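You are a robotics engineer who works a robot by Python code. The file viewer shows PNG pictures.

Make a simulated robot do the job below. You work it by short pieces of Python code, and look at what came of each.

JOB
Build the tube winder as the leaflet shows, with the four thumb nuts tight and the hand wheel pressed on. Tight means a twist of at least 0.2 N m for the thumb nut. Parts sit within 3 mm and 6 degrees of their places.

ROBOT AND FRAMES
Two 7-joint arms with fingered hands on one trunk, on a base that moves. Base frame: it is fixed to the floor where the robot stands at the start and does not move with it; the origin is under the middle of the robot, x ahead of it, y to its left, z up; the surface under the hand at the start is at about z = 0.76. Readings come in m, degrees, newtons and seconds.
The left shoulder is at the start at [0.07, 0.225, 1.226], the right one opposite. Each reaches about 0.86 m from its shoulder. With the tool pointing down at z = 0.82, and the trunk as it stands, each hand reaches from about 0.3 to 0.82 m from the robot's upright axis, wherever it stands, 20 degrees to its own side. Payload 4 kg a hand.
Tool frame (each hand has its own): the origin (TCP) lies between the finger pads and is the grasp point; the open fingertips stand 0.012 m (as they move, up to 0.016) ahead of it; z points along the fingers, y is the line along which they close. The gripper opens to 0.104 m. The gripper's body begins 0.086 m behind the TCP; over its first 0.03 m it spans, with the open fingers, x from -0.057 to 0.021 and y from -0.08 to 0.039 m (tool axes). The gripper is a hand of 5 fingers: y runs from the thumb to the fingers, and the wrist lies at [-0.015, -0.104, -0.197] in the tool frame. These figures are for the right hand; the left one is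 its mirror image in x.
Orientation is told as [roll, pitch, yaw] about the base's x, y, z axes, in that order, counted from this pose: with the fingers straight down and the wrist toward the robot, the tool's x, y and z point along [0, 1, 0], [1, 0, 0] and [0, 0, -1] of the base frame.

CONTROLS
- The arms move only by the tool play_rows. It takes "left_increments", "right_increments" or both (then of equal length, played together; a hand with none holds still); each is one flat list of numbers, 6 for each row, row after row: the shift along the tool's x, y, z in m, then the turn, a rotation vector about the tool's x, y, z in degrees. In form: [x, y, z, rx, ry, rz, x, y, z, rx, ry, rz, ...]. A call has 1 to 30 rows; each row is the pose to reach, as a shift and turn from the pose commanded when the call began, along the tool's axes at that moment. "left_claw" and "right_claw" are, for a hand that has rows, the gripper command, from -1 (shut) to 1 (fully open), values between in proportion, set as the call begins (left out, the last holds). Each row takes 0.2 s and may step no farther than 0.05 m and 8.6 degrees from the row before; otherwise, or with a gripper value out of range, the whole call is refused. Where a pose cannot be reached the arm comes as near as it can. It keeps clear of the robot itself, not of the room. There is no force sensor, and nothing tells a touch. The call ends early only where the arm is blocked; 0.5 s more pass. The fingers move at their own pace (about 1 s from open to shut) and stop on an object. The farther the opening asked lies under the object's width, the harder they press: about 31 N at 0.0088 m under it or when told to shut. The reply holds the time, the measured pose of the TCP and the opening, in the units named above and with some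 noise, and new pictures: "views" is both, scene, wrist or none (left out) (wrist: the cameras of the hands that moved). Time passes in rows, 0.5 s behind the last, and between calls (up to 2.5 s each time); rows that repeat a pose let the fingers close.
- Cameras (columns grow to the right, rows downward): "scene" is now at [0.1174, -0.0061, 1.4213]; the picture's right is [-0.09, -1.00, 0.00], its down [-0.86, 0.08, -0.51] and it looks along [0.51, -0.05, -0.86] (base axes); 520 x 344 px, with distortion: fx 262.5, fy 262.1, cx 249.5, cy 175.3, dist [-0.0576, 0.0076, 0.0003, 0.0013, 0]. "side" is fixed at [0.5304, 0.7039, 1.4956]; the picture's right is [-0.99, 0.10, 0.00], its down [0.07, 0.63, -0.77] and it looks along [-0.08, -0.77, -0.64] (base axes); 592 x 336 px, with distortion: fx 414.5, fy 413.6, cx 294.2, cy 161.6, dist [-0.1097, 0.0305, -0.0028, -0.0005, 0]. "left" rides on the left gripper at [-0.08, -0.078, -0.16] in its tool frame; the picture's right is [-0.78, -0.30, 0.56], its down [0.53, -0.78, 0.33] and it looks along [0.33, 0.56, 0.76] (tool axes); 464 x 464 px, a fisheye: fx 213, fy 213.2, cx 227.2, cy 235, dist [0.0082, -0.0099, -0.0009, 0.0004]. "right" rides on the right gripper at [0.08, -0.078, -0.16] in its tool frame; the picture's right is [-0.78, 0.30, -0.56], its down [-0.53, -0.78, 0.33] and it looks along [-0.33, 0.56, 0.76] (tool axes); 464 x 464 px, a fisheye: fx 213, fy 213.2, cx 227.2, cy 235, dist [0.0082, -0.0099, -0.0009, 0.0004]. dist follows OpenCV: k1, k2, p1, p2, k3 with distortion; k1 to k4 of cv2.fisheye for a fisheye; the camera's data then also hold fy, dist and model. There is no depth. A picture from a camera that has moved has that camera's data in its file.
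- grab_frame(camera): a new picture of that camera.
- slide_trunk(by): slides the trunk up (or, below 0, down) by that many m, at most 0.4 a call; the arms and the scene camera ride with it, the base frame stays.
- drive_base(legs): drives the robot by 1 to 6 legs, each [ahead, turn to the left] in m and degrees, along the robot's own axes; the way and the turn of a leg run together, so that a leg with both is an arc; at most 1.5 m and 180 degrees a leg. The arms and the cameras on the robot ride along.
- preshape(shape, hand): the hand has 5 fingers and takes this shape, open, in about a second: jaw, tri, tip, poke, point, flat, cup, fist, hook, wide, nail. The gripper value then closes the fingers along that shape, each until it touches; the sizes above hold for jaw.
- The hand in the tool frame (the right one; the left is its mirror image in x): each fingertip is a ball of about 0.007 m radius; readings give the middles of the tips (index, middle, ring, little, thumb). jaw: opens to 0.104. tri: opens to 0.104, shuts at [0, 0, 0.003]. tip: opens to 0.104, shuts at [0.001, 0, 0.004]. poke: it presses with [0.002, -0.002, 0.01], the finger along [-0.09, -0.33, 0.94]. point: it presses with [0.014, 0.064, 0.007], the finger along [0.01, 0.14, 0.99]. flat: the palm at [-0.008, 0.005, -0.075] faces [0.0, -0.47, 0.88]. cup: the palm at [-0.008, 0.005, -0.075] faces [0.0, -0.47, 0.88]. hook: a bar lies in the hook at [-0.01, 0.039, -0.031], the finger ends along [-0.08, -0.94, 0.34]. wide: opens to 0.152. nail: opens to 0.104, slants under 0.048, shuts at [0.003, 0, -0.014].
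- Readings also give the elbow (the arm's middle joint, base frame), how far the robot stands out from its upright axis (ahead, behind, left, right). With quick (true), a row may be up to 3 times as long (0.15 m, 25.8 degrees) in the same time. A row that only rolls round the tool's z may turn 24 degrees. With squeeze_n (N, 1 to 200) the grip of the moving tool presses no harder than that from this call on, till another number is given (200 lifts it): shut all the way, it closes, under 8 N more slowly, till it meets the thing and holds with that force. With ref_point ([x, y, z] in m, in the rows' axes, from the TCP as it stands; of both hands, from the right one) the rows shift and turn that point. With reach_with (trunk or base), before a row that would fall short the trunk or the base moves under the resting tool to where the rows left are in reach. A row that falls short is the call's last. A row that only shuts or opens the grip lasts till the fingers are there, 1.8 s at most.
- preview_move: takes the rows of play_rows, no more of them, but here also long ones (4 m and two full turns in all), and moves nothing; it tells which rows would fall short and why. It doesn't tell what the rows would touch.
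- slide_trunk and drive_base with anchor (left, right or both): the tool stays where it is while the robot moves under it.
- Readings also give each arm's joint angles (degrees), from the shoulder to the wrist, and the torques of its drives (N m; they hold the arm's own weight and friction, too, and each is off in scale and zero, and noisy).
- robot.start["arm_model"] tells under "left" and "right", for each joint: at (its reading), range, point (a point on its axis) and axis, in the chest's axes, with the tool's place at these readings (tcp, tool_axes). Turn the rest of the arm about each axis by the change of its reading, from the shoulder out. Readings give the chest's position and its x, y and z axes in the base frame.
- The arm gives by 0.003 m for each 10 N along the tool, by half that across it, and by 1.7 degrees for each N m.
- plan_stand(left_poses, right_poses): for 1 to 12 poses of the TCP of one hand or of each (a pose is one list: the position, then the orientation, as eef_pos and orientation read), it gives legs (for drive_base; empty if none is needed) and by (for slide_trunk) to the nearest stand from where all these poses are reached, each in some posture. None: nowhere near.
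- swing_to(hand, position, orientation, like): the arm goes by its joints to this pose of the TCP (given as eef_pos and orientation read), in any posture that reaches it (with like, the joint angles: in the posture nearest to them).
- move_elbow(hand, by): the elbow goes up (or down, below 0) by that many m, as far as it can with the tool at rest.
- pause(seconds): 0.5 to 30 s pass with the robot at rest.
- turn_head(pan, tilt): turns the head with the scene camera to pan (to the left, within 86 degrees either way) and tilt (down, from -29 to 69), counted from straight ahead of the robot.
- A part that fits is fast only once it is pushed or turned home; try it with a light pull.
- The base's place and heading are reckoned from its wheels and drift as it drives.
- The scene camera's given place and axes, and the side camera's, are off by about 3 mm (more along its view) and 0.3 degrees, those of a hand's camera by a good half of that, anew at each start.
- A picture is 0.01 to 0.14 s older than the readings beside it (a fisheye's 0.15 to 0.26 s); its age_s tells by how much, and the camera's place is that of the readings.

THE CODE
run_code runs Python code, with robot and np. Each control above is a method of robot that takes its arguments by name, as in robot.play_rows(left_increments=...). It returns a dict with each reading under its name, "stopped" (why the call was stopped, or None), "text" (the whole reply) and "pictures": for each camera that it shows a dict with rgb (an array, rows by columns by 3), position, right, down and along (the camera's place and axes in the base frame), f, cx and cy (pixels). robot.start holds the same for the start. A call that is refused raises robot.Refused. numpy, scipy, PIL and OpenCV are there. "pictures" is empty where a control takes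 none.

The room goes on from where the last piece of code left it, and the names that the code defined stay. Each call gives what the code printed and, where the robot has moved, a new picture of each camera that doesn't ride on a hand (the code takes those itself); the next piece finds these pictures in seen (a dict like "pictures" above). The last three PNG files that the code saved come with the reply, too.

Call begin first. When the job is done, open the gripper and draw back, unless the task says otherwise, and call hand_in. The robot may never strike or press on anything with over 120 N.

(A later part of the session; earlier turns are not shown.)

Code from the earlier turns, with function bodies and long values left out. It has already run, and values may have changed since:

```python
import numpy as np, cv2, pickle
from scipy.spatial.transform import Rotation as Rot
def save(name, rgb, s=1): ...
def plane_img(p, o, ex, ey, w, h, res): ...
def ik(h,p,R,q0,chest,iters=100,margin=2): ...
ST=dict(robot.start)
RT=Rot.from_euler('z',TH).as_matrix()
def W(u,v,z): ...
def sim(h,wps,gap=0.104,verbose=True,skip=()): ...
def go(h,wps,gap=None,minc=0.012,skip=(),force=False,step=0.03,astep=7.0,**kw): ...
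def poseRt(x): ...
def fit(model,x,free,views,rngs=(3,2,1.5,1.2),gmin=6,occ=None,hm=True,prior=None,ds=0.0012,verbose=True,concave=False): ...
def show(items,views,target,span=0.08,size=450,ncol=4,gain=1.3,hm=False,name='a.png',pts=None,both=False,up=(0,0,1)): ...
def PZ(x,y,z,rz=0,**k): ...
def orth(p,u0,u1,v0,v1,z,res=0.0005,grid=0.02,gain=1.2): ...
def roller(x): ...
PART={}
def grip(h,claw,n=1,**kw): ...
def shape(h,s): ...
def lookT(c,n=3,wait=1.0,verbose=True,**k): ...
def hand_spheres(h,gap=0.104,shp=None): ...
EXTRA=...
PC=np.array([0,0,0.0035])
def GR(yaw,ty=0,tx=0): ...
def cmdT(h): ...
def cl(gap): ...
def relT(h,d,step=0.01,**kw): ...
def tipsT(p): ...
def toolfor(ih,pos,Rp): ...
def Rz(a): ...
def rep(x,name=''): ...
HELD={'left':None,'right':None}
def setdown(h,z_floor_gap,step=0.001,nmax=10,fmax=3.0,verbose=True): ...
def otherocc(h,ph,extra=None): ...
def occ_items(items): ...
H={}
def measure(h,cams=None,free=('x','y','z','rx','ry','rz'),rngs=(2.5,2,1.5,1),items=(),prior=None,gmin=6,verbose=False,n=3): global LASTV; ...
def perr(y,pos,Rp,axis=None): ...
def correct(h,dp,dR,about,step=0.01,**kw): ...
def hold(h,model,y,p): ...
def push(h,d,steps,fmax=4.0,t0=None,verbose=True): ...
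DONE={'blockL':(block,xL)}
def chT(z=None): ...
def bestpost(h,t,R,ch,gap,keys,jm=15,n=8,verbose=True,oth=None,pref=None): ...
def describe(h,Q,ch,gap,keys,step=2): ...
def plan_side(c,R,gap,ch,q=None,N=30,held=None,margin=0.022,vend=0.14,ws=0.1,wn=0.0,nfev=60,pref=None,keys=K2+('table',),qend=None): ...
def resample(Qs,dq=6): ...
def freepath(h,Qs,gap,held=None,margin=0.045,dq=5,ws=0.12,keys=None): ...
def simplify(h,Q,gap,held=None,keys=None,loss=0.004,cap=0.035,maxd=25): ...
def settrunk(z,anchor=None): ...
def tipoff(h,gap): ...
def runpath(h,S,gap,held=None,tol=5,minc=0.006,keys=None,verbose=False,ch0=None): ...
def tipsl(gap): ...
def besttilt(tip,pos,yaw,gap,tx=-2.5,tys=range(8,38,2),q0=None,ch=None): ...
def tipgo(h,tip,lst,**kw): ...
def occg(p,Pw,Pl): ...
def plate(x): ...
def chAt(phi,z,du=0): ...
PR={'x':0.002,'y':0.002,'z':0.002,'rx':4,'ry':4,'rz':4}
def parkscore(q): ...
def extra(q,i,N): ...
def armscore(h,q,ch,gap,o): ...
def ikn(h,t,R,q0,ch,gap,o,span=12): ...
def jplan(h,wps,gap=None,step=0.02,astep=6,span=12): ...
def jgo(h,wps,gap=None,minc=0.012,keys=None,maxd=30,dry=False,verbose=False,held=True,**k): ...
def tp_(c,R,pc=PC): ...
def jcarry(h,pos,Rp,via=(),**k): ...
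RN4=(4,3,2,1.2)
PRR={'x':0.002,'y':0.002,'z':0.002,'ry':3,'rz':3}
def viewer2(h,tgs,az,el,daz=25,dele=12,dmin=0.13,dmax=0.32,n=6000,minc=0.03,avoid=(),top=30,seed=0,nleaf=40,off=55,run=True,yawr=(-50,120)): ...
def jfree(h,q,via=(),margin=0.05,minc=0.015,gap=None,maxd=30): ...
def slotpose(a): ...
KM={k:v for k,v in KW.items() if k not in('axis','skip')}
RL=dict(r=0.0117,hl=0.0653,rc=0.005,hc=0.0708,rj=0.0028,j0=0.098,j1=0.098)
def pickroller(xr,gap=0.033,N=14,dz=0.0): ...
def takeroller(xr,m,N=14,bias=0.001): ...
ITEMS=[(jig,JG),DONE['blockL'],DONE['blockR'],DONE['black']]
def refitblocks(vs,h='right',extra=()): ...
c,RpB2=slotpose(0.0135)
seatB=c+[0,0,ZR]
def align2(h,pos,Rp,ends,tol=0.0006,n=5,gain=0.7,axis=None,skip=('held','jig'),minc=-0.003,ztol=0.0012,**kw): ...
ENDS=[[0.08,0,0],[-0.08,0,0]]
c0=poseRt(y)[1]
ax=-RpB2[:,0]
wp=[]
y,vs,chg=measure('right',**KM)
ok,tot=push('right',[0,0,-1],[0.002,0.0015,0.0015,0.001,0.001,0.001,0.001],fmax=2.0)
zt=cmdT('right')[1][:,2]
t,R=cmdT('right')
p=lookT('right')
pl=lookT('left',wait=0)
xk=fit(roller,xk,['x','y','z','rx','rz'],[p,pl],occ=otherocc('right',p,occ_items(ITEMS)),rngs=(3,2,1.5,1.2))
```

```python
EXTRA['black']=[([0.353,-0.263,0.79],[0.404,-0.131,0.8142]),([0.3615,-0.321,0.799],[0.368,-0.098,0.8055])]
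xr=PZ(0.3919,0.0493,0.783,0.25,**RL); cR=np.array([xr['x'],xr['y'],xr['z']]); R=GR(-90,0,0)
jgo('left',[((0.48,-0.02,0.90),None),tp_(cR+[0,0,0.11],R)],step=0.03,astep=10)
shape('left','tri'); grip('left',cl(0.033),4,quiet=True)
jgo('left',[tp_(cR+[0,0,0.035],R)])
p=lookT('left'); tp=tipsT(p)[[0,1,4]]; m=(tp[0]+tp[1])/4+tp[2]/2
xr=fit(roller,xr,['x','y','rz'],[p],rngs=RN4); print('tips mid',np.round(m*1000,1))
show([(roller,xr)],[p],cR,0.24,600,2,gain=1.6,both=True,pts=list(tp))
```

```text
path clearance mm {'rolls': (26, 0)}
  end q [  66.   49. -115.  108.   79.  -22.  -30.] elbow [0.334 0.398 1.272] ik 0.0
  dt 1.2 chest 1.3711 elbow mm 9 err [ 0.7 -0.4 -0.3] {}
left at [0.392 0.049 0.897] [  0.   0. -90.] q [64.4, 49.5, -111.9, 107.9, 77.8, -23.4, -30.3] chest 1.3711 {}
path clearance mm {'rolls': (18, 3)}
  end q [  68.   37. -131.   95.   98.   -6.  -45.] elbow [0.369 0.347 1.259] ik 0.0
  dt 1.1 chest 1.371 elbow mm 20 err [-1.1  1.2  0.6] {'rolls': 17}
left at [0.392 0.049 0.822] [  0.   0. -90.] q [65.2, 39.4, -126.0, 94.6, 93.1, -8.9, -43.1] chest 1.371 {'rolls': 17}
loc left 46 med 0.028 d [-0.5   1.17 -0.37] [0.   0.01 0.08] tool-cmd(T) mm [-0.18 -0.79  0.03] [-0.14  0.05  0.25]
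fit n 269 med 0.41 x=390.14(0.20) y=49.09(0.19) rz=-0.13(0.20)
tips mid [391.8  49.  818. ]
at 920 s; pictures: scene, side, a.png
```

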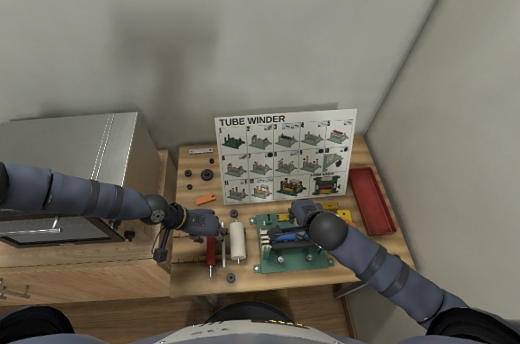

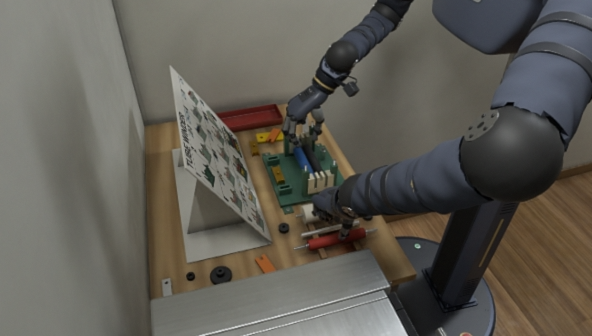

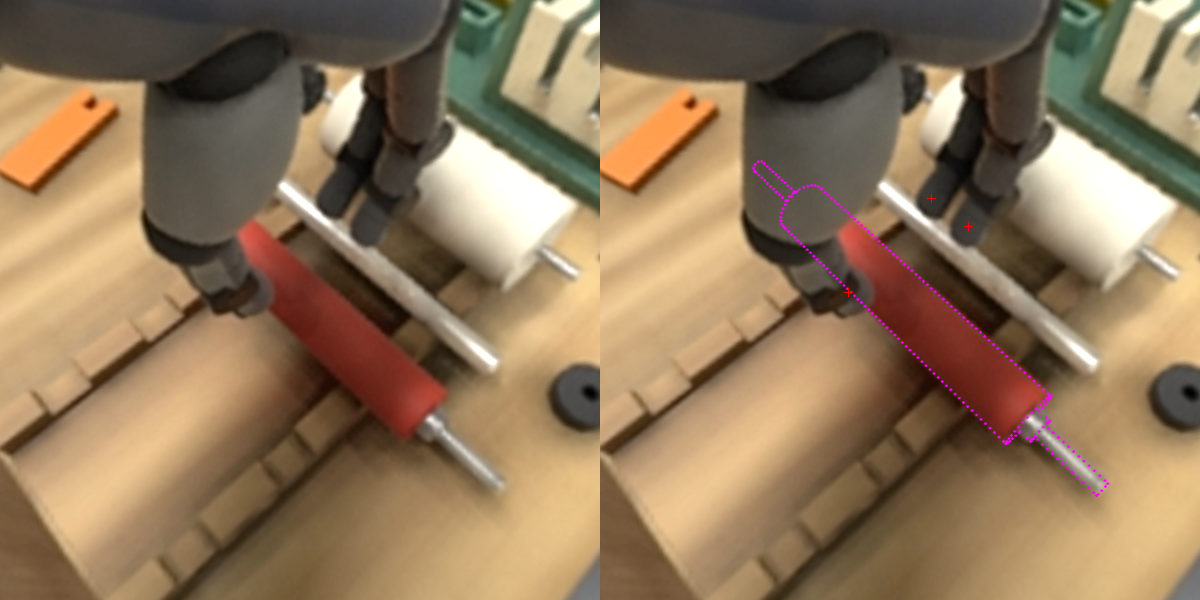

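```python
relT('left',[0.3915-m[0],xr['y']-0.0005-m[1],xr['z']-0.0003-m[2]],step=0.007,minc=-0.03,skip=('rolls',))
grip('left',-1,1,squeeze_n=6,quiet=True); grip('left',-1,2,squeeze_n=14)
p=lookT('left'); y=fit(roller,dict(xr,x=0.3915),['x','y','rz'],[p],rngs=RN4,prior=PR); hold('left',roller,y,p)
relT('left',[0,0,0.04],step=0.008,minc=-0.03,skip=('rolls','held'),quiet=True)
EXTRA['rolls']=EXTRA['rolls'][1:]; ihL=H['left'][2]
jgo('left',[toolfor(ihL,(0.38,0.08,0.93),Rz(0)),toolfor(ihL,(0.27,0.26,1.0),Rz(25)),toolfor(ihL,(0.22,0.38,1.0),Rz(45))],step=0.03,astep=8,dry=True)
```

```text
left pos [0.3797 0.1143 0.7858] ori [ -0.2  -0.2 -80.3] err mm [-0.4  1.1 -0.4] deg [-0.2  0.2  0.1] gap 0.033 q [55.0, 38.7, -116.4, 87.0, 100.1, -12.4, -56.7] elb [0.2727, 0.4061, 1.209] t 921.8
  near: {'table': 0.013, 'oven': 0.017, 'rolls': 0.0}
left pos [0.3799 0.1143 0.7858] ori [ -0.1  -0.2 -80.3] err mm [-0.2  1.1 -0.4] deg [-0.2  0.1  0.1] gap 0.0204 q [55.0, 38.7, -116.4, 87.0, 100.1, -12.4, -56.7] elb [0.2727, 0.4061, 1.209] t 924.0
loc left 46 med 0.049 d [-0.61 -0.14 -0.19] [ 0.   -0.05  0.03] tool-cmd(T) mm [-0.33  0.28 -0.26] [-0.18  0.11  0.18]
fit n 214 med 0.45 x=390.53(0.18) y=48.74(0.31) rz=-1.26(0.26)
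path clearance mm {'oven': (15, 10), 'rolls': (30, 0)}
  end q [  74.  130. -123.  124.  125.  -29.  -86.] elbow [-0.069  0.458  1.415] ik 0.0002
at 926 s; pictures: scene, side
```

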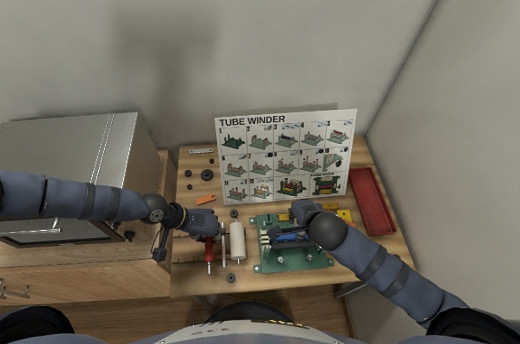

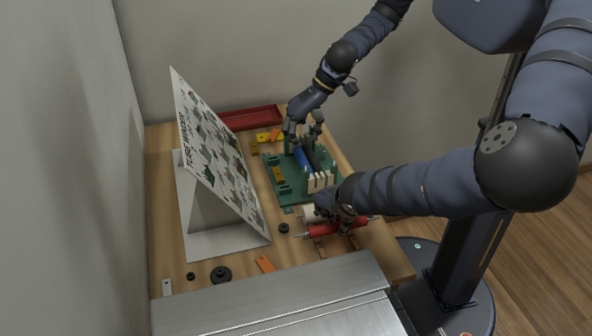

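```python
t,R=toolfor(ihL,(0.21,0.36,0.92),Rz(70)); q,e=ik('left',t,R,[-10,50,-20,125,30,-50,20],chT(),margin=8); print(np.round(q),e)
t1,R1=toolfor(ihL,(0.36,0.06,0.90),Rz(0)); q1,e=ik('left',t1,R1,ST['left_joint angles'],chT())
jfree('left',q,via=[q1])
xd=PZ(0.3917,0.0096,0.7775,0.35,r=0.005,hl=0.0695); cD=np.array([xd['x'],xd['y'],xd['z']])
S_=lambda R,t,g:(hand_spheres('right',g)[:,:3]@R.T+t,hand_spheres('right',g)[:,3])
for tx in (15,20,25,30,35):
    R=GR(90,0,tx); C,r=S_(R,cD-R@PC,0.018); dp=np.hypot(C[:,1]+0.0327,C[:,2]-0.7926)-0.022-r
    print(tx,'paper',round(dp.min()*1000,1),'table',round((C[:,2]-r-0.761).min()*1000,1),end=' '); bestpost('right',cD-R@PC,R,chT(),0.018,('oven','leaf','jig'),n=2,jm=8,pref=np.array([35,1,-79,68,57,-46,-38]))
```

```text
[-57.   8.  45. 123.  71. -57. -56.] 3.760254051542181e-07
path clearance mm {'oven': (39, 31), 'rolls': (30, 0)}
  dt 1.1 chest 1.3709 elbow mm 9 err [ 0.4 -0.1 -0.8] {}
  dt 1.5 chest 1.3727 elbow mm 8 err [-1.4 -0.7  0.2] {}
left at [0.21  0.361 0.923] [ -0.1  -0.2 -18.6] q [-57.4, 8.4, 44.9, 123.3, 71.8, -56.3, -56.2] chest 1.3695 {}
15 paper -3.9 table 4.9 [  58.    1. -119.   68.   73.  -33.  -16.] {} arm {} [ 0.343 -0.278  1.186]
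20 paper -2.4 table 3.6 [  59.   -3. -121.   66.   73.  -37.  -13.] {} arm {} [ 0.346 -0.259  1.191]
25 paper -0.9 table 2.3 [  60.   -6. -123.   63.   74.  -41.  -12.] {} arm {} [ 0.347 -0.237  1.195]
30 paper 0.6 table 1.1 [  58.  -10. -122.   59.   74.  -47.  -12.] {} arm {} [ 0.342 -0.219  1.191]
35 paper 1.1 table -0.0 [  58.  -14. -125.   55.   77.  -51.  -12.] {} arm {} [ 0.338 -0.195  1.194]
at 936 s; pictures: scene, side
```

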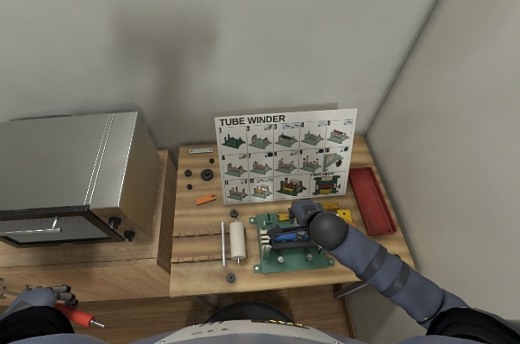

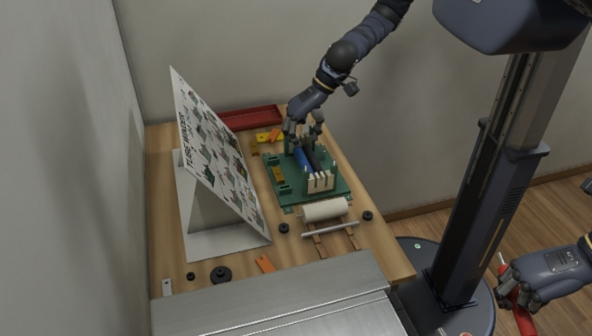

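```python
RD=GR(90,0,25); cG=cD+0.002*RD[:,1]-0.001*RD[:,2]
grip('right',cl(0.017),1,quiet=True)
jgo('right',[((0.385,-0.2,0.92),None),((0.385,-0.06,0.93),GR(60,0,8)),tp_(cG-0.10*RD[:,2],RD),tp_(cG-0.03*RD[:,2],RD)],gap=0.017,step=0.03,astep=8,minc=0.003)
p=lookT('right'); tp=tipsT(p)[[0,1,4]]; m=(tp[0]+tp[1])/4+tp[2]/2
xd2=fit(roller,xd,['y','rz','r'],[p],rngs=(3,2,1.2)); print('tips mid',np.round(m*1000,1),np.round((m+0.03*RD[:,2]-cG)*1000,1),ST['right_finger_gap'])
xp=fit(roller,PART['paper'][1],['x','y'],[p],rngs=(3,2,1.2))
show([(roller,xd2),(roller,xp)],[p],cD,0.18,600,2,gain=1.5,both=True,pts=list(tp))
```

```text
path clearance mm {'table': (30, 17), 'rolls': (14, 17)}
  end q [ 41.  -2. -87.  67.  47. -65. -23.] elbow [ 0.285 -0.257  1.12 ] ik 0.0
right at [0.392 0.026 0.808] [-0. 25. 90.] q [39.5, -1.8, -85.2, 66.7, 45.6, -65.4, -24.1] chest 1.3699 {'table': 29, 'rolls': 15}
loc right 31 med 0.042 d [ 0.81 -1.   -1.23] [-0.03  0.07 -0.09] tool-cmd(T) mm [-0.7   0.56 -0.96] [0.11 0.08 0.01]
fit n 137 med 0.09 y=11.05(0.16) rz=0.09(0.24) r=5.05(0.08)
tips mid [391.6  24.5 804. ] [-0.1 -0.  -0.8] 0.018
fit n 389 med 0.18 x=392.61(0.10) y=-32.89(0.08)
at 943 s; pictures: scene, side, a.png
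```

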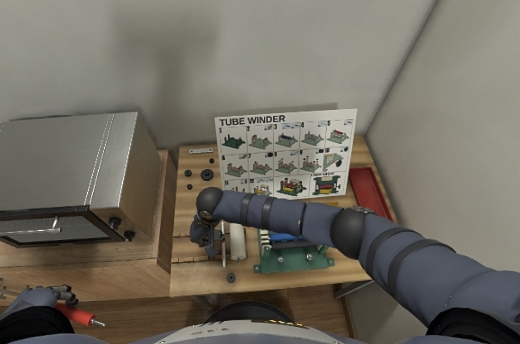

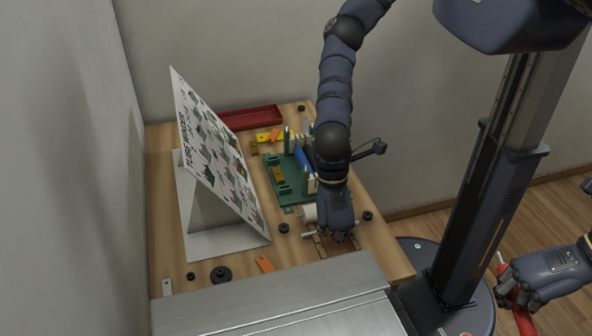

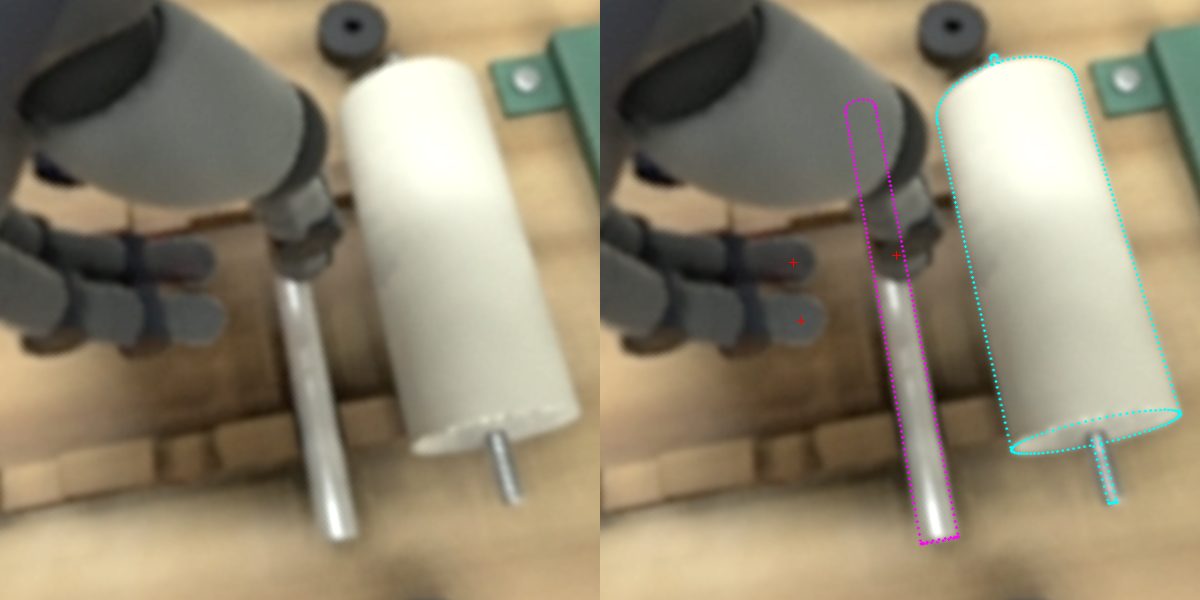

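```python
xd=dict(xd2,y=0.0112,z=0.7762,r=0.005); cD=np.array([xd['x'],xd['y'],xd['z']]); cG=cD+0.0015*RD[:,1]-0.001*RD[:,2]
d=cG-m; print(d)
relT('right',d-0.012*RD[:,2],step=0.006,minc=-0.03,skip=('rolls',),quiet=True)
ok,tot=push('right',RD[:,2],[0.004,0.003,0.003,0.002],fmax=2.5)
grip('right',-1,1,squeeze_n=5,quiet=True); grip('right',-1,2,squeeze_n=10)
relT('right',-0.04*RD[:,2],step=0.006,minc=-0.03,skip=('rolls',),quiet=True)
p=lookT('right'); tp=tipsT(p)[[0,1,4]]; m=(tp[0]+tp[1])/4+tp[2]/2; print(ST['right_finger_gap'],m)
y=fit(roller,dict(xd,x=m[0],y=m[1],z=m[2]-0.001),['x','y','rz'],[p],rngs=RN4,prior=PR); hold('right',roller,y,p)
show([(roller,y),(roller,xp)],[p],m,0.2,600,2,gain=1.5,both=True,pts=list(tp))
```

```text
[ 0.0001 -0.0115 -0.0275]
  4.0 mm F [-0.1 -0.3  0. ] lag [-0.1  0.4  1.1] gap 0.018
  7.0 mm F [ 0.   0.1 -0.2] lag [ 0.5  0.8 -0. ] gap 0.018
  10.0 mm F [-0.1  0.1 -0.1] lag [-1.   0.8  0.4] gap 0.018
  12.0 mm F [-0.1 -0.9 -3.7] lag [-0.2  2.8  0.9] gap 0.017
right pos [0.3869 0.08   0.7797] ori [ 0.  24.9 99.5] err mm [ 0.9  0.6 -0.7] deg [ 0.1  0.  -0.1] gap 0.0053 q [37.8, -1.8, -85.4, 62.2, 45.5, -61.4, -27.1] elb [0.3126, -0.2053, 1.1116] t 951.8
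loc right 32 med 0.043 d [-0.12 -0.27 -1.74] [-0.05  0.13 -0.05] tool-cmd(T) mm [-0.15  1.32 -0.95] [ 0.09  0.11 -0.05]
0.0001 [0.392  0.0306 0.8136]
fit n 38 med 0.4 x=394.63(0.43) y=30.71(0.86) rz=-1.60(1.10)
at 956 s; pictures: scene, side, a.png
```

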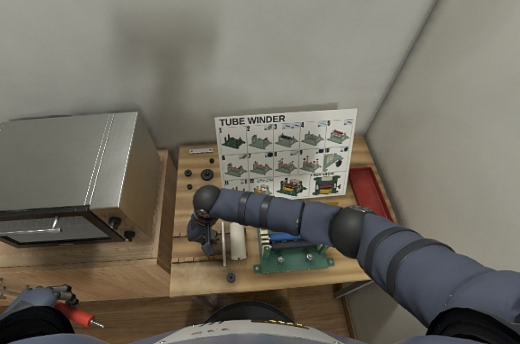

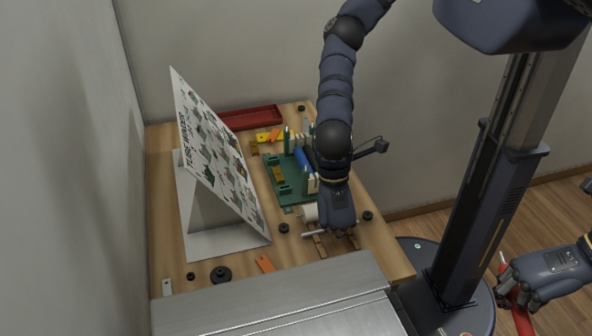

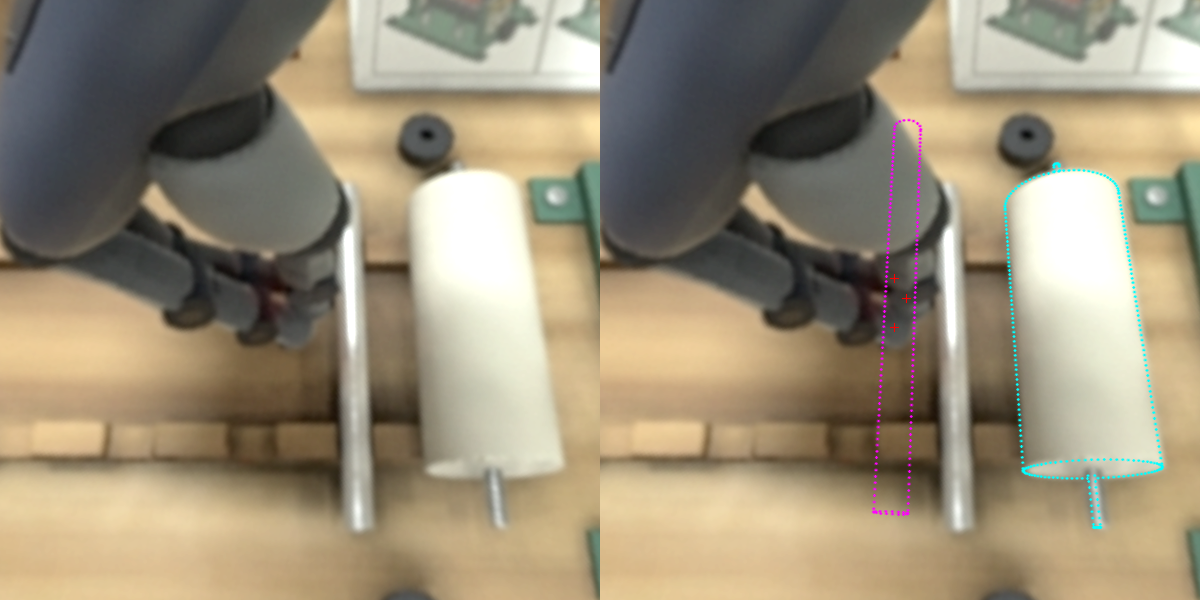

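```python
HELD['right']=None; p1=p
grip('right',cl(0.02),2,quiet=True)
jgo('right',[tp_((0.39,0.09,0.83),GR(80,0,28))],step=0.03,astep=8,minc=0.003)
p2=lookT('right')
xd2=fit(roller,xd,['x','y','z','rz','r','hl'],[p1,p2],rngs=(3,2,1.2),prior={'r':0.0005})
show([(roller,xd2)],[p1,p2],cD+[-0.03,0,0],0.12,600,2,gain=1.5,both=True)
```

```text
path clearance mm {'table': (37, 0), 'rolls': (19, 0), 'self': (31, 2)}
  end q [  54.  -15. -105.   56.   62.  -59.   -3.] elbow [ 0.325 -0.184  1.18 ] ik 0.0
  dt 1.1 chest 1.3711 elbow mm 28 err [-0.4  0.8  0.8] {'self': 21}
STOPPED None
Traceback (most recent call last):
  File "code189", line 3, in <module>
    jgo('right',[tp_((0.39,0.09,0.83),GR(80,0,28))],step=0.03,astep=8,minc=0.003)
    ~~~^^^^^^^^^^^^^^^^^^^^^^^^^^^^^^^^^^^^^^^^^^^^^^^^^^^^^^^^^^^^^^^^^^^^^^^^^^
  File "code161", line 33, in jgo
    runpath(h,S[1:],gap,held=hd,keys=keys,minc=min(minc,c)-0.004,ch0=ch,verbose=verbose)
    ~~~~~~~^^^^^^^^^^^^^^^^^^^^^^^^^^^^^^^^^^^^^^^^^^^^^^^^^^^^^^^^^^^^^^^^^^^^^^^^^^^^^
  File "code105", line 14, in runpath
    if r['stopped'] or de>0.025: print('STOPPED',r['stopped']); sync(h); raise RuntimeError('stopped')
                                                                         ^^^^^^^^^^^^^^^^^^^^^^^^^^^^^
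RuntimeError: stopped
at 960 s; pictures: scene, side
```

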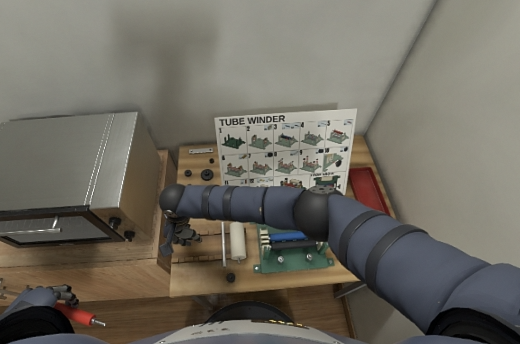

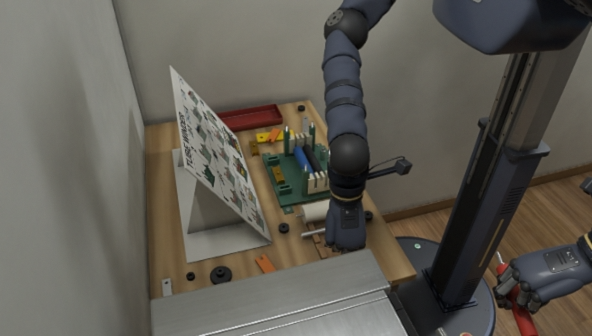

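```python
p2=lookT('right')
xd2=fit(roller,xd,['x','y','z','rz','r','hl'],[p1,p2],rngs=(3,2,1.2),prior={'r':0.0005})
show([(roller,xd2)],[p1,p2],cD+[-0.03,0,0],0.12,600,2,gain=1.5,both=True)
```

```text
loc right 37 med 0.041 d [ 0.84 -0.98 -0.4 ] [-0.09  0.03 -0.02] tool-cmd(T) mm [ 0.81 -0.24 -2.76] [-0.03  0.05 -0.03]
fit n 436 med 0.14 x=395.25(0.40) y=9.30(0.12) z=765.25(0.46) rz=0.41(0.11) r=5.24(0.08) hl=72.10(0.40)
at 961 s; pictures: scene, side, a.png
```

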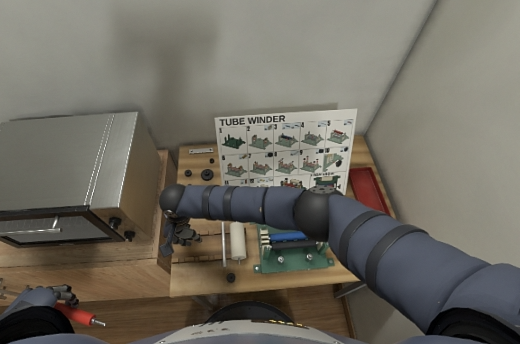

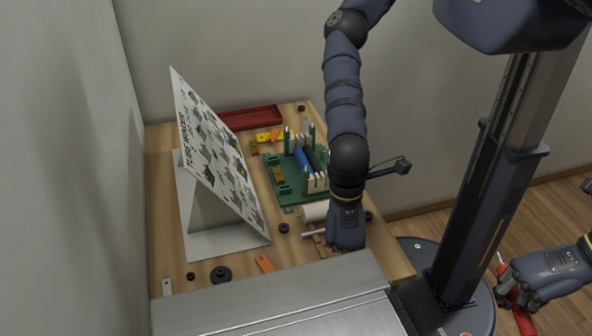

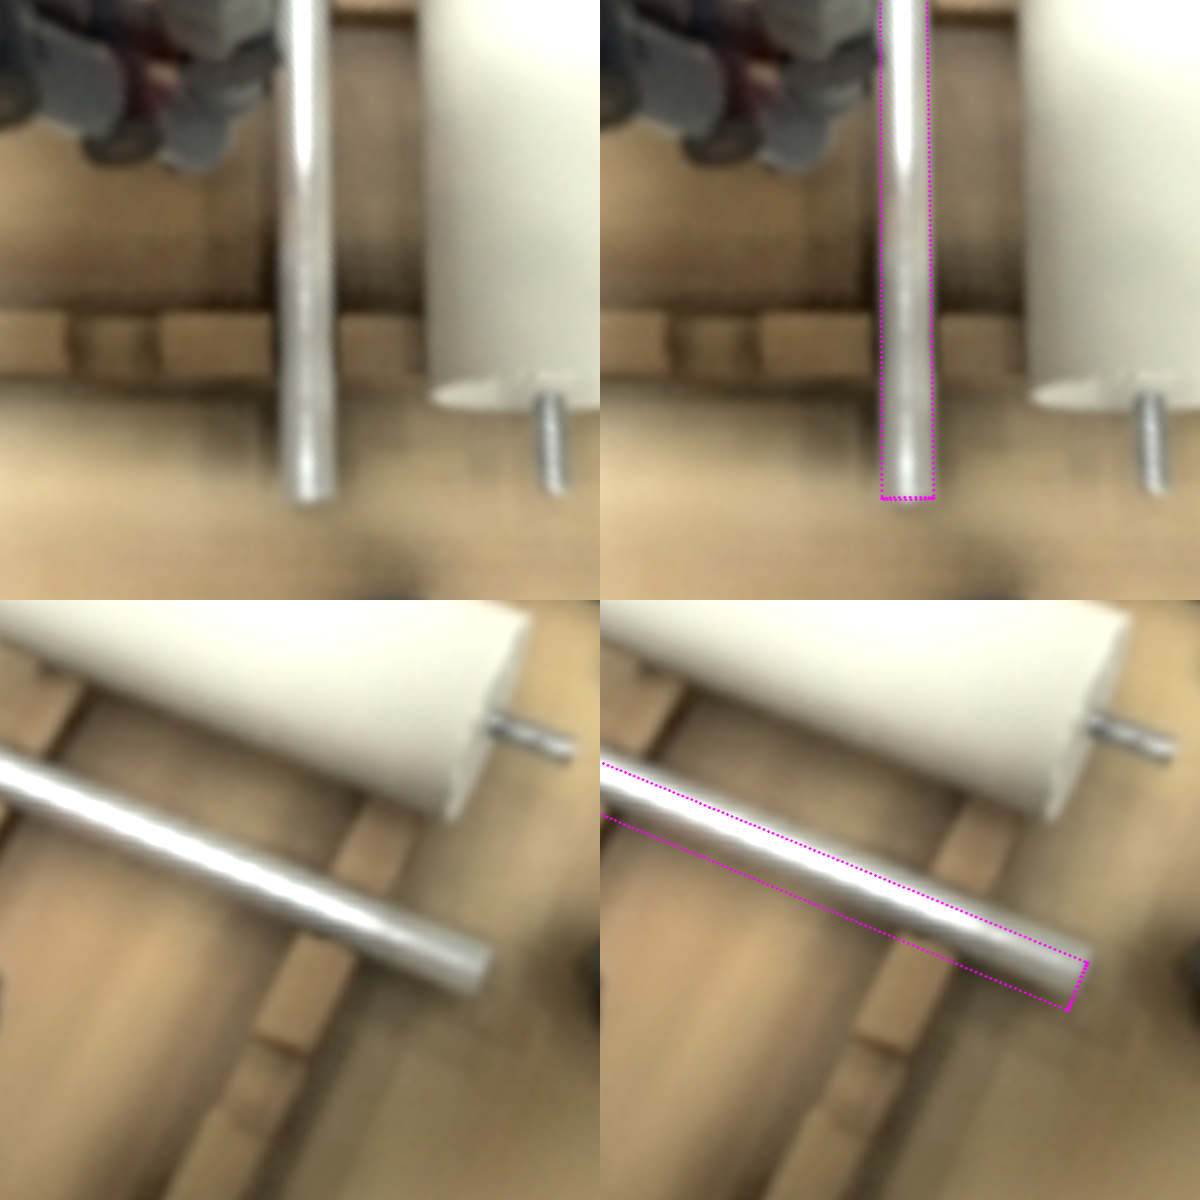

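```python
im=[orth(q,0.31,0.38,-0.02,0.07,0.775,res=0.00015,grid=0.005,gain=1.4) for q in (p1,p2)]
save('a.png',np.hstack(im)); print(p1['position'],p2['position'])
for q in (p1,p2):
    img=plane_img(q,np.array([0.345,0.022,0.775]),np.array([0,-1,0]),np.array([-1,0,0]),0.024,0.015,0.0005); pr=np.asarray(img,float).mean(0)
    print(np.round(pr[:,2]).astype(int).tolist()); print(np.round(pr[:,0]-pr[:,2]).astype(int).tolist())
```

```text
[0.3123 0.0297 0.9974] [0.3139 0.1135 1.0126]
[26, 27, 27, 27, 26, 24, 22, 21, 20, 19, 18, 20, 25, 34, 45, 57, 68, 76, 82, 87, 93, 102, 112, 121, 125, 124, 118, 110, 104, 100, 97, 95, 92, 85, 74, 61, 48, 38, 32, 30, 31, 32, 33, 34, 35, 36, 37, 38]
[21, 21, 21, 20, 20, 19, 19, 18, 17, 17, 16, 15, 14, 13, 13, 12, 12, 11, 10, 10, 9, 8, 8, 7, 7, 7, 8, 9, 10, 10, 11, 12, 13, 14, 15, 16, 17, 19, 20, 21, 22, 22, 23, 23, 24, 24, 25, 25]
[28, 27, 26, 25, 24, 23, 22, 21, 21, 21, 22, 26, 32, 39, 47, 54, 60, 65, 69, 74, 81, 91, 103, 115, 126, 132, 133, 128, 120, 111, 103, 96, 91, 86, 80, 73, 66, 59, 54, 51, 50, 50, 50, 51, 52, 52, 52, 52]
[19, 18, 18, 18, 17, 17, 16, 16, 16, 16, 16, 15, 15, 14, 14, 13, 13, 12, 12, 11, 10, 8, 7, 6, 5, 5, 5, 5, 6, 7, 8, 10, 12, 14, 16, 18, 20, 23, 25, 27, 28, 29, 29, 30, 30, 30, 31, 30]
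at 961 s; pictures: a.png
```

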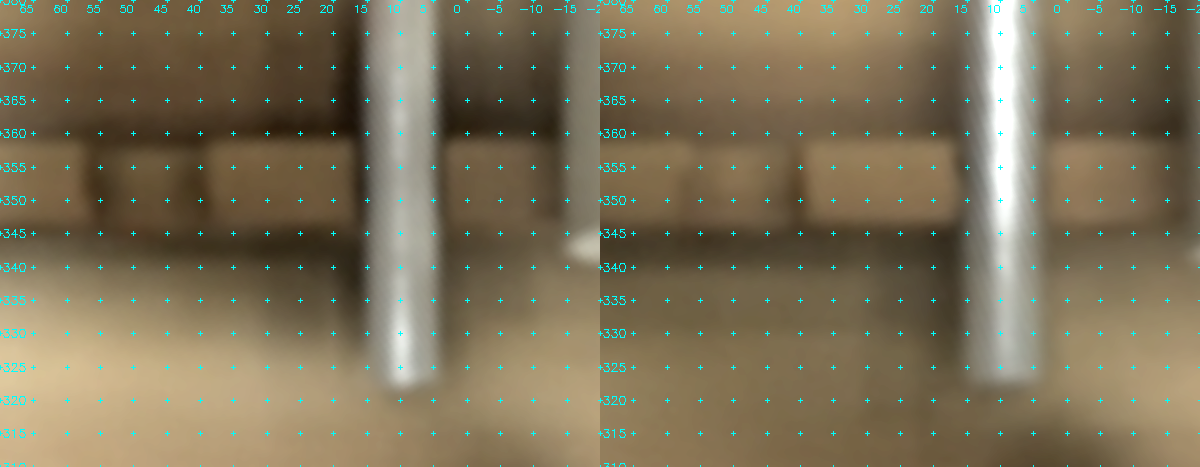

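```python
xp=dict(xp,rj=0.0028); cPp=np.array([0.3924,-0.0328,0.7926]); R=GR(90,0,0)
jgo('right',[tp_((0.39,0.04,0.87),GR(90,0,10)),tp_(cPp+[0,0,0.06],R)],gap=0.06,step=0.03,astep=8,minc=0.003)
grip('right',cl(0.056),3,quiet=True)
p=lookT('right'); tp=tipsT(p)[[0,1,4]]; m=(tp[0]+tp[1])/4+tp[2]/2
xp=fit(roller,xp,['x','y'],[p],rngs=(3,2,1.2)); print(np.round(m*1000,1))
relT('right',[xp['x']-m[0],xp['y']+0.001-m[1],0.7926+0.001-m[2]],step=0.008,minc=-0.03,skip=('rolls',))
grip('right',-1,1,squeeze_n=4,quiet=True); grip('right',-1,2,squeeze_n=8)
p=lookT('right'); y=fit(roller,xp,['x','y','rz'],[p],rngs=RN4,prior=PR); hold('right',roller,y,p)
relT('right',[0,0,0.03],step=0.008,minc=-0.03,skip=('rolls','held'),quiet=True)
y,vs,chg=measure('right',cams=['right'],free=('x','y','rz'),rngs=RN4,prior=PRR,verbose=True); rep(y); print(chg,ST['right_finger_gap'])
show([(roller,y)],vs,poseRt(y)[1],0.22,600,2,gain=1.3,both=True)
```

```text
path clearance mm {'jig': (30, 5), 'rolls': (31, 0), 'self': (21, 0)}
  end q [ 45.  24. -89.  90.  69. -41. -35.] elbow [ 0.279 -0.401  1.154] ik 0.0001
right at [ 0.392 -0.033  0.856] [-0. -0. 90.] q [43.9, 23.7, -87.4, 89.6, 68.3, -42.2, -35.5] chest 1.3708 {}
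loc right 25 med 0.043 d [-0.78 -0.36 -0.56] [-0.08  0.07  0.02] tool-cmd(T) mm [ 0.43  1.12 -1.28] [ 0.02 -0.03 -0.08]
fit n 279 med 0.2 x=392.89(0.13) y=-33.48(0.09)
[392.8 -31.9 851.4]
right pos [0.3941 0.0325 0.7983] ori [ 0.1  0.1 99.4] err mm [-0.6  0.2 -0. ] deg [-0.1  0.1 -0.1] gap 0.0538 q [40.5, 20.0, -89.3, 78.1, 73.2, -36.4, -45.6] elb [0.3274, -0.3297, 1.1329] t 967.9
  near: {'table': 0.026, 'jig': 0.018, 'rolls': 0.005, 'black': 0.026}
right pos [0.3943 0.0323 0.7983] ori [ 0.   0.1 99.4] err mm [-0.4 -0.  -0. ] deg [-0.1 -0.  -0.1] gap 0.0381 q [40.5, 20.1, -89.2, 78.1, 73.3, -36.3, -45.7] elb [0.3274, -0.3297, 1.1329] t 969.7
loc right 9 med 0.047 d [-0.28 -0.03 -0.39] [ 0.01  0.04 -0.01] tool-cmd(T) mm [-0.03  0.28 -0.73] [-0.06  0.06 -0.04]
fit n 248 med 0.21 x=392.79(0.09) y=-33.95(0.20) rz=0.56(0.28)
loc right 14 med 0.054 d [-0.77 -0.17 -0.27] [-0.02  0.05 -0.01] tool-cmd(T) mm [ 0.33  0.97 -1.09] [-0.05  0.13 -0.06]
fit n 246 med 0.25 x=393.03(0.11) y=-33.47(0.19) rz=-0.44(0.25)
 at [393.03 -33.47 822.22] rpy [0.01 0.07 0.11]
0.0002364843032856025 0.0381
at 973 s; pictures: scene, side, a.png
```

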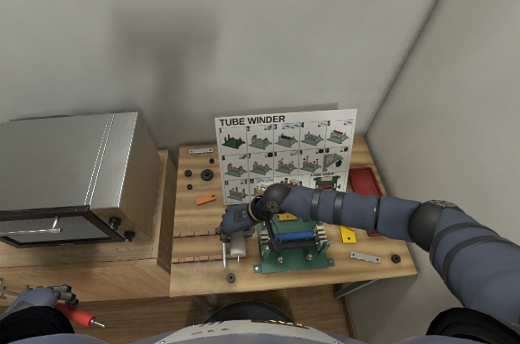

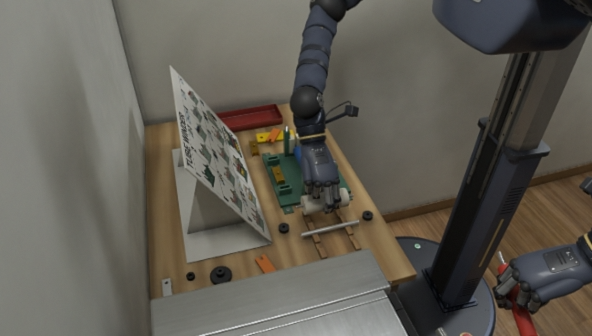

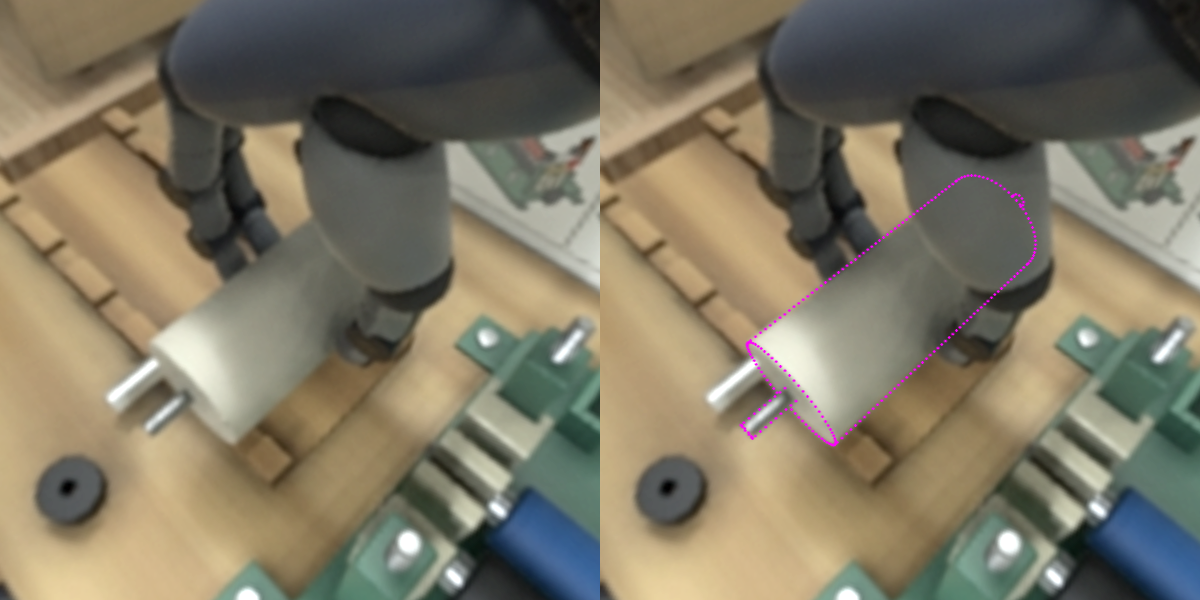

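```python
jcarry('right',(0.392,0.094,0.803),Rz(0.3),via=[(0.392,0.094,0.825)],minc=-0.02,step=0.03)
y,vs,chg=measure('right',cams=['right'],free=('x','y','rz'),rngs=RN4,prior=PRR); rep(y)
relT('right',[0,0.094-poseRt(y)[1][1],-0.003],minc=-0.03,skip=('rolls','held'),quiet=True)
hit=setdown('right',0,0.001,9,1.5); print(hit)
grip('right',cl(0.056),3,quiet=True); HELD['right']=None
relT('right',[0,0,0.055],step=0.01,minc=-0.03,skip=('rolls',),quiet=True)
p=lookT('right'); xp=fit(roller,dict(xp,x=0.392,y=0.094,z=0.795),['x','y','rz'],[p],rngs=RN4); PART['paper']=(roller,xp)
EXTRA['rolls']=[([0.322,0.004,0.76],[0.462,0.0146,0.781]),([0.34,0.072,0.76],[0.445,0.116,0.817]),([0.322,0.091,0.76],[0.463,0.097,0.798]),([0.346,-0.07,0.76],[0.359,0.16,0.775]),([0.425,-0.07,0.76],[0.438,0.16,0.775])]
xd=PZ(0.3917,0.0093,0.775,0.35,r=0.0052,hl=0.0695); cD=np.array([xd['x'],xd['y'],xd['z']]); R=GR(90,0,0)
grip('right',cl(0.022),1,quiet=True)
jgo('right',[tp_(cD+[0,0,0.075],R),tp_(cD+[0,0,0.025],R)],gap=0.022,minc=0.003)
p=lookT('right'); tp=tipsT(p)[[0,1,4]]; m=(tp[0]+tp[1])/4+tp[2]/2; print(np.round(m*1000,1))
show([(roller,xd),(roller,xp)],[p],cD+[0,0.03,0],0.22,600,2,gain=1.5,both=True,pts=list(tp))
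```

```text
path clearance mm {'table': (20, 5), 'jig': (29, 0), 'rolls': (-14, 0)}
  end q [ 41.   1. -90.  65.  66. -38. -36.] elbow [ 0.284 -0.27   1.121] ik 0.0
right at [0.392 0.095 0.808] [ 0.   0.1 90.1] q [40.1, 0.5, -88.9, 64.8, 64.8, -38.6, -36.0] chest 1.3712 {'table': 21, 'rolls': 8}
 at [392.24  94.42 801.77] rpy [0.07 0.02 0.48]
  z 0.804 F [-0.3  0.6 -0.8]
  z 0.803 F [ 0.   0.4 -0.6]
  z 0.802 F [-0.2  0.6 -1.2]
  z 0.801 F [-1.5  0.9 -3.8]
True
loc right 15 med 0.051 d [-0.8  -0.61 -1.  ] [-0.05  0.1  -0.04] tool-cmd(T) mm [-0.67  0.07 -1.51] [-0.06  0.01 -0.13]
fit n 268 med 0.16 x=392.30(0.17) y=92.15(0.12) rz=0.41(0.20)
path clearance mm {'table': (32, 7), 'rolls': (15, 7)}
  end q [ 40.  14. -88.  76.  68. -38. -41.] elbow [ 0.271 -0.347  1.122] ik 0.0
right at [0.392 0.009 0.804] [-0.  0. 90.] q [39.1, 14.1, -87.1, 75.4, 68.0, -38.7, -41.4] chest 1.3711 {'rolls': 15}
loc right 10 med 0.049 d [-0.11 -0.86 -1.23] [-0.06  0.07 -0.03] tool-cmd(T) mm [-0.34  0.92 -0.77] [ 0.04  0.08 -0.13]
[391.2   9.9 799.1]
at 989 s; pictures: scene, side, a.png
```

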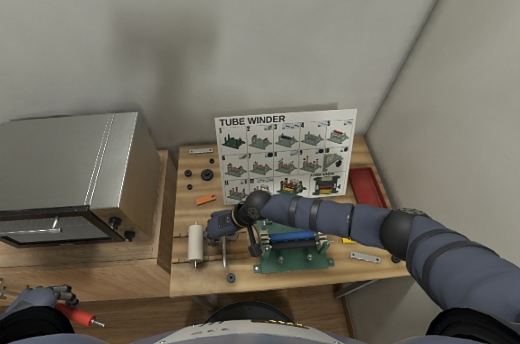

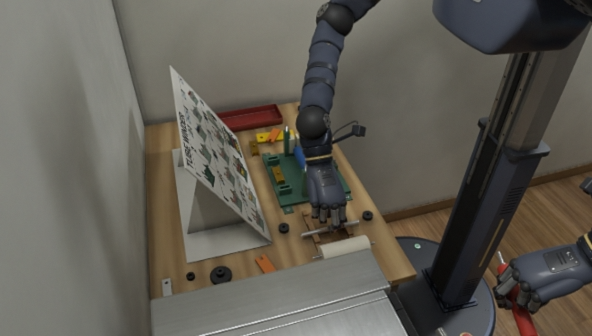

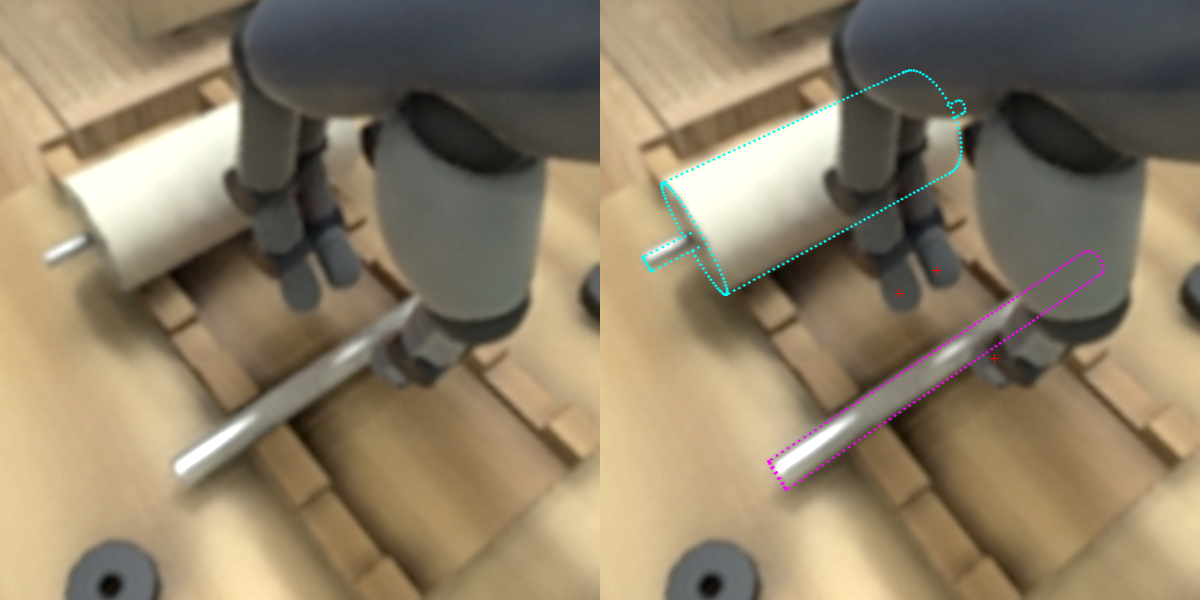

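```python
relT('right',[0.3917-m[0],0.0093+0.001-m[1],0.7753-m[2]],step=0.006,minc=-0.01,skip=('rolls',))
p=lookT('right'); tp=tipsT(p)[[0,1,4]]; print(np.round(tp*1000,1))
grip('right',-1,1,squeeze_n=5,quiet=True); grip('right',-1,2,squeeze_n=9)
relT('right',[0,0,0.03],step=0.006,minc=-0.03,skip=('rolls',),quiet=True)
p=lookT('right'); tp=tipsT(p)[[0,1,4]]; m=(tp[0]+tp[1])/4+tp[2]/2; print(ST['right_finger_gap'],m)
y=fit(roller,dict(xd,x=m[0],y=m[1],z=m[2]),['x','y','rz'],[p],rngs=(3,2,1.2),prior=PR); hold('right',roller,y,p)
show([(roller,y)],[p],m,0.2,600,2,gain=1.5,both=True,pts=list(tp))
```

```text
right pos [0.3868 0.0759 0.78  ] ori [ 0.1  0.  99.5] err mm [-0.4  1.2  0.3] deg [-0.   0.1 -0.1] gap 0.0226 q [37.5, 12.0, -86.9, 69.6, 70.7, -36.7, -46.7] elb [0.3173, -0.2847, 1.1155] t 990.7
  near: {'table': 0.008, 'rolls': 0.005}
loc right 5 med 0.037 d [-0.05 -0.    0.2 ] [ 0.02 -0.01 -0.02] tool-cmd(T) mm [ 0.51  0.94 -0.72] [-0.1  -0.01 -0.11]
[[384.4  28.4 775.3]
 [400.3  29.1 774.3]
 [392.7  -8.2 775.9]]
right pos [0.3871 0.0759 0.7804] ori [ 0.   0.  99.5] err mm [-0.1  1.2  0.7] deg [ 0.   0.  -0.1] gap 0.0058 q [37.6, 12.0, -86.9, 69.7, 70.7, -36.7, -46.7] elb [0.3198, -0.2848, 1.1118] t 993.7
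loc right 14 med 0.045 d [-0.7  -0.21 -1.42] [-0.03  0.1  -0.  ] tool-cmd(T) mm [-0.55  0.92 -0.93] [-0.02  0.07 -0.09]
0.0055 [0.3915 0.0086 0.8052]
fit n 96 med 0.44 x=391.30(0.27) y=8.80(0.38) rz=-0.55(0.46)
at 996 s; pictures: scene, side, a.png
```

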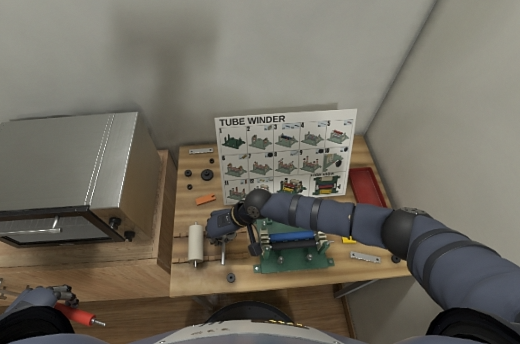

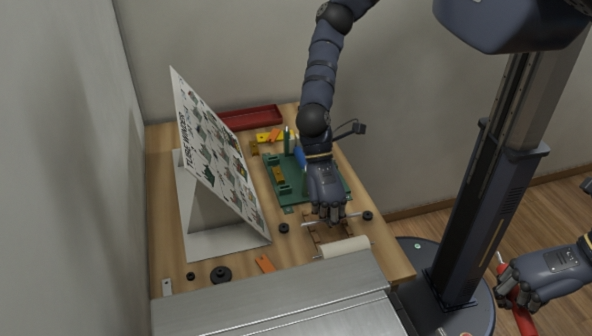

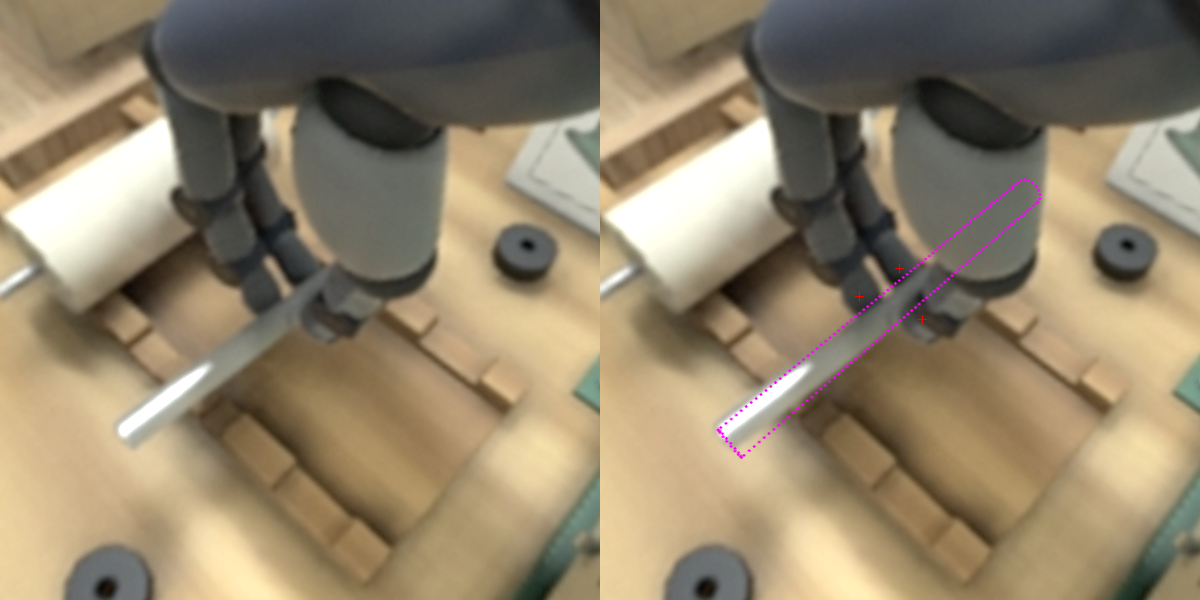

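```python
y=dict(xd,x=0.3913,y=0.0088,z=0.8052,rz=-1.0); hold('right',roller,y,p); ih=H['right'][2]
EXTRA['rolls']=EXTRA['rolls'][1:]
c,RpD=slotpose(0.0); seatD=c+[0,0,0.8122]; print(seatD)
jgo('right',[toolfor(ih,(0.39,0.0,0.895),Rz(0)),toolfor(ih,(0.385,-0.09,0.905),Rz(-30)),toolfor(ih,seatD+[0,0,0.09],RpD),toolfor(ih,seatD+[0,0,0.035],RpD)],step=0.03,astep=8,maxd=14,minc=0.005)
print(ST['right_finger_gap'])
y,vs,chg=measure('right',cams=['right'],free=('x','y','rz'),rngs=(3,2,1.2),prior=PRR,verbose=True); rep(y)
show([(roller,y)],vs,poseRt(y)[1]+[0,0.02,0],0.2,700,2,gain=1.4,both=True)
```

```text
[ 0.3787 -0.1971  0.8122]
path clearance mm {'table': (37, 0), 'jig': (11, 16), 'rolls': (29, 0), 'black': (26, 16)}
  end q [ -9.  26. -37. 113.  -9. -60.  43.] elbow [ 0.027 -0.399  1.071] ik 0.0
right at [ 0.381 -0.197  0.851] [0.1 0.  1.2] q [-9.8, 25.0, -35.8, 112.9, -9.1, -60.2, 41.1] chest 1.3717 {'jig': 11, 'black': 26}
0.0059
loc right 132 med 0.057 d [-0.18  0.96  0.44] [ 0.05  0.04 -0.05] tool-cmd(T) mm [-0.54  0.66  0.34] [0.13 0.24 0.02]
fit n 106 med 0.16 x=376.94(0.31) y=-195.99(0.18) rz=-2.50(0.42)
 at [ 376.94 -195.99  847.55] rpy [ -0.24   0.13 -92.2 ]
at 1007 s; pictures: scene, side, a.png
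```

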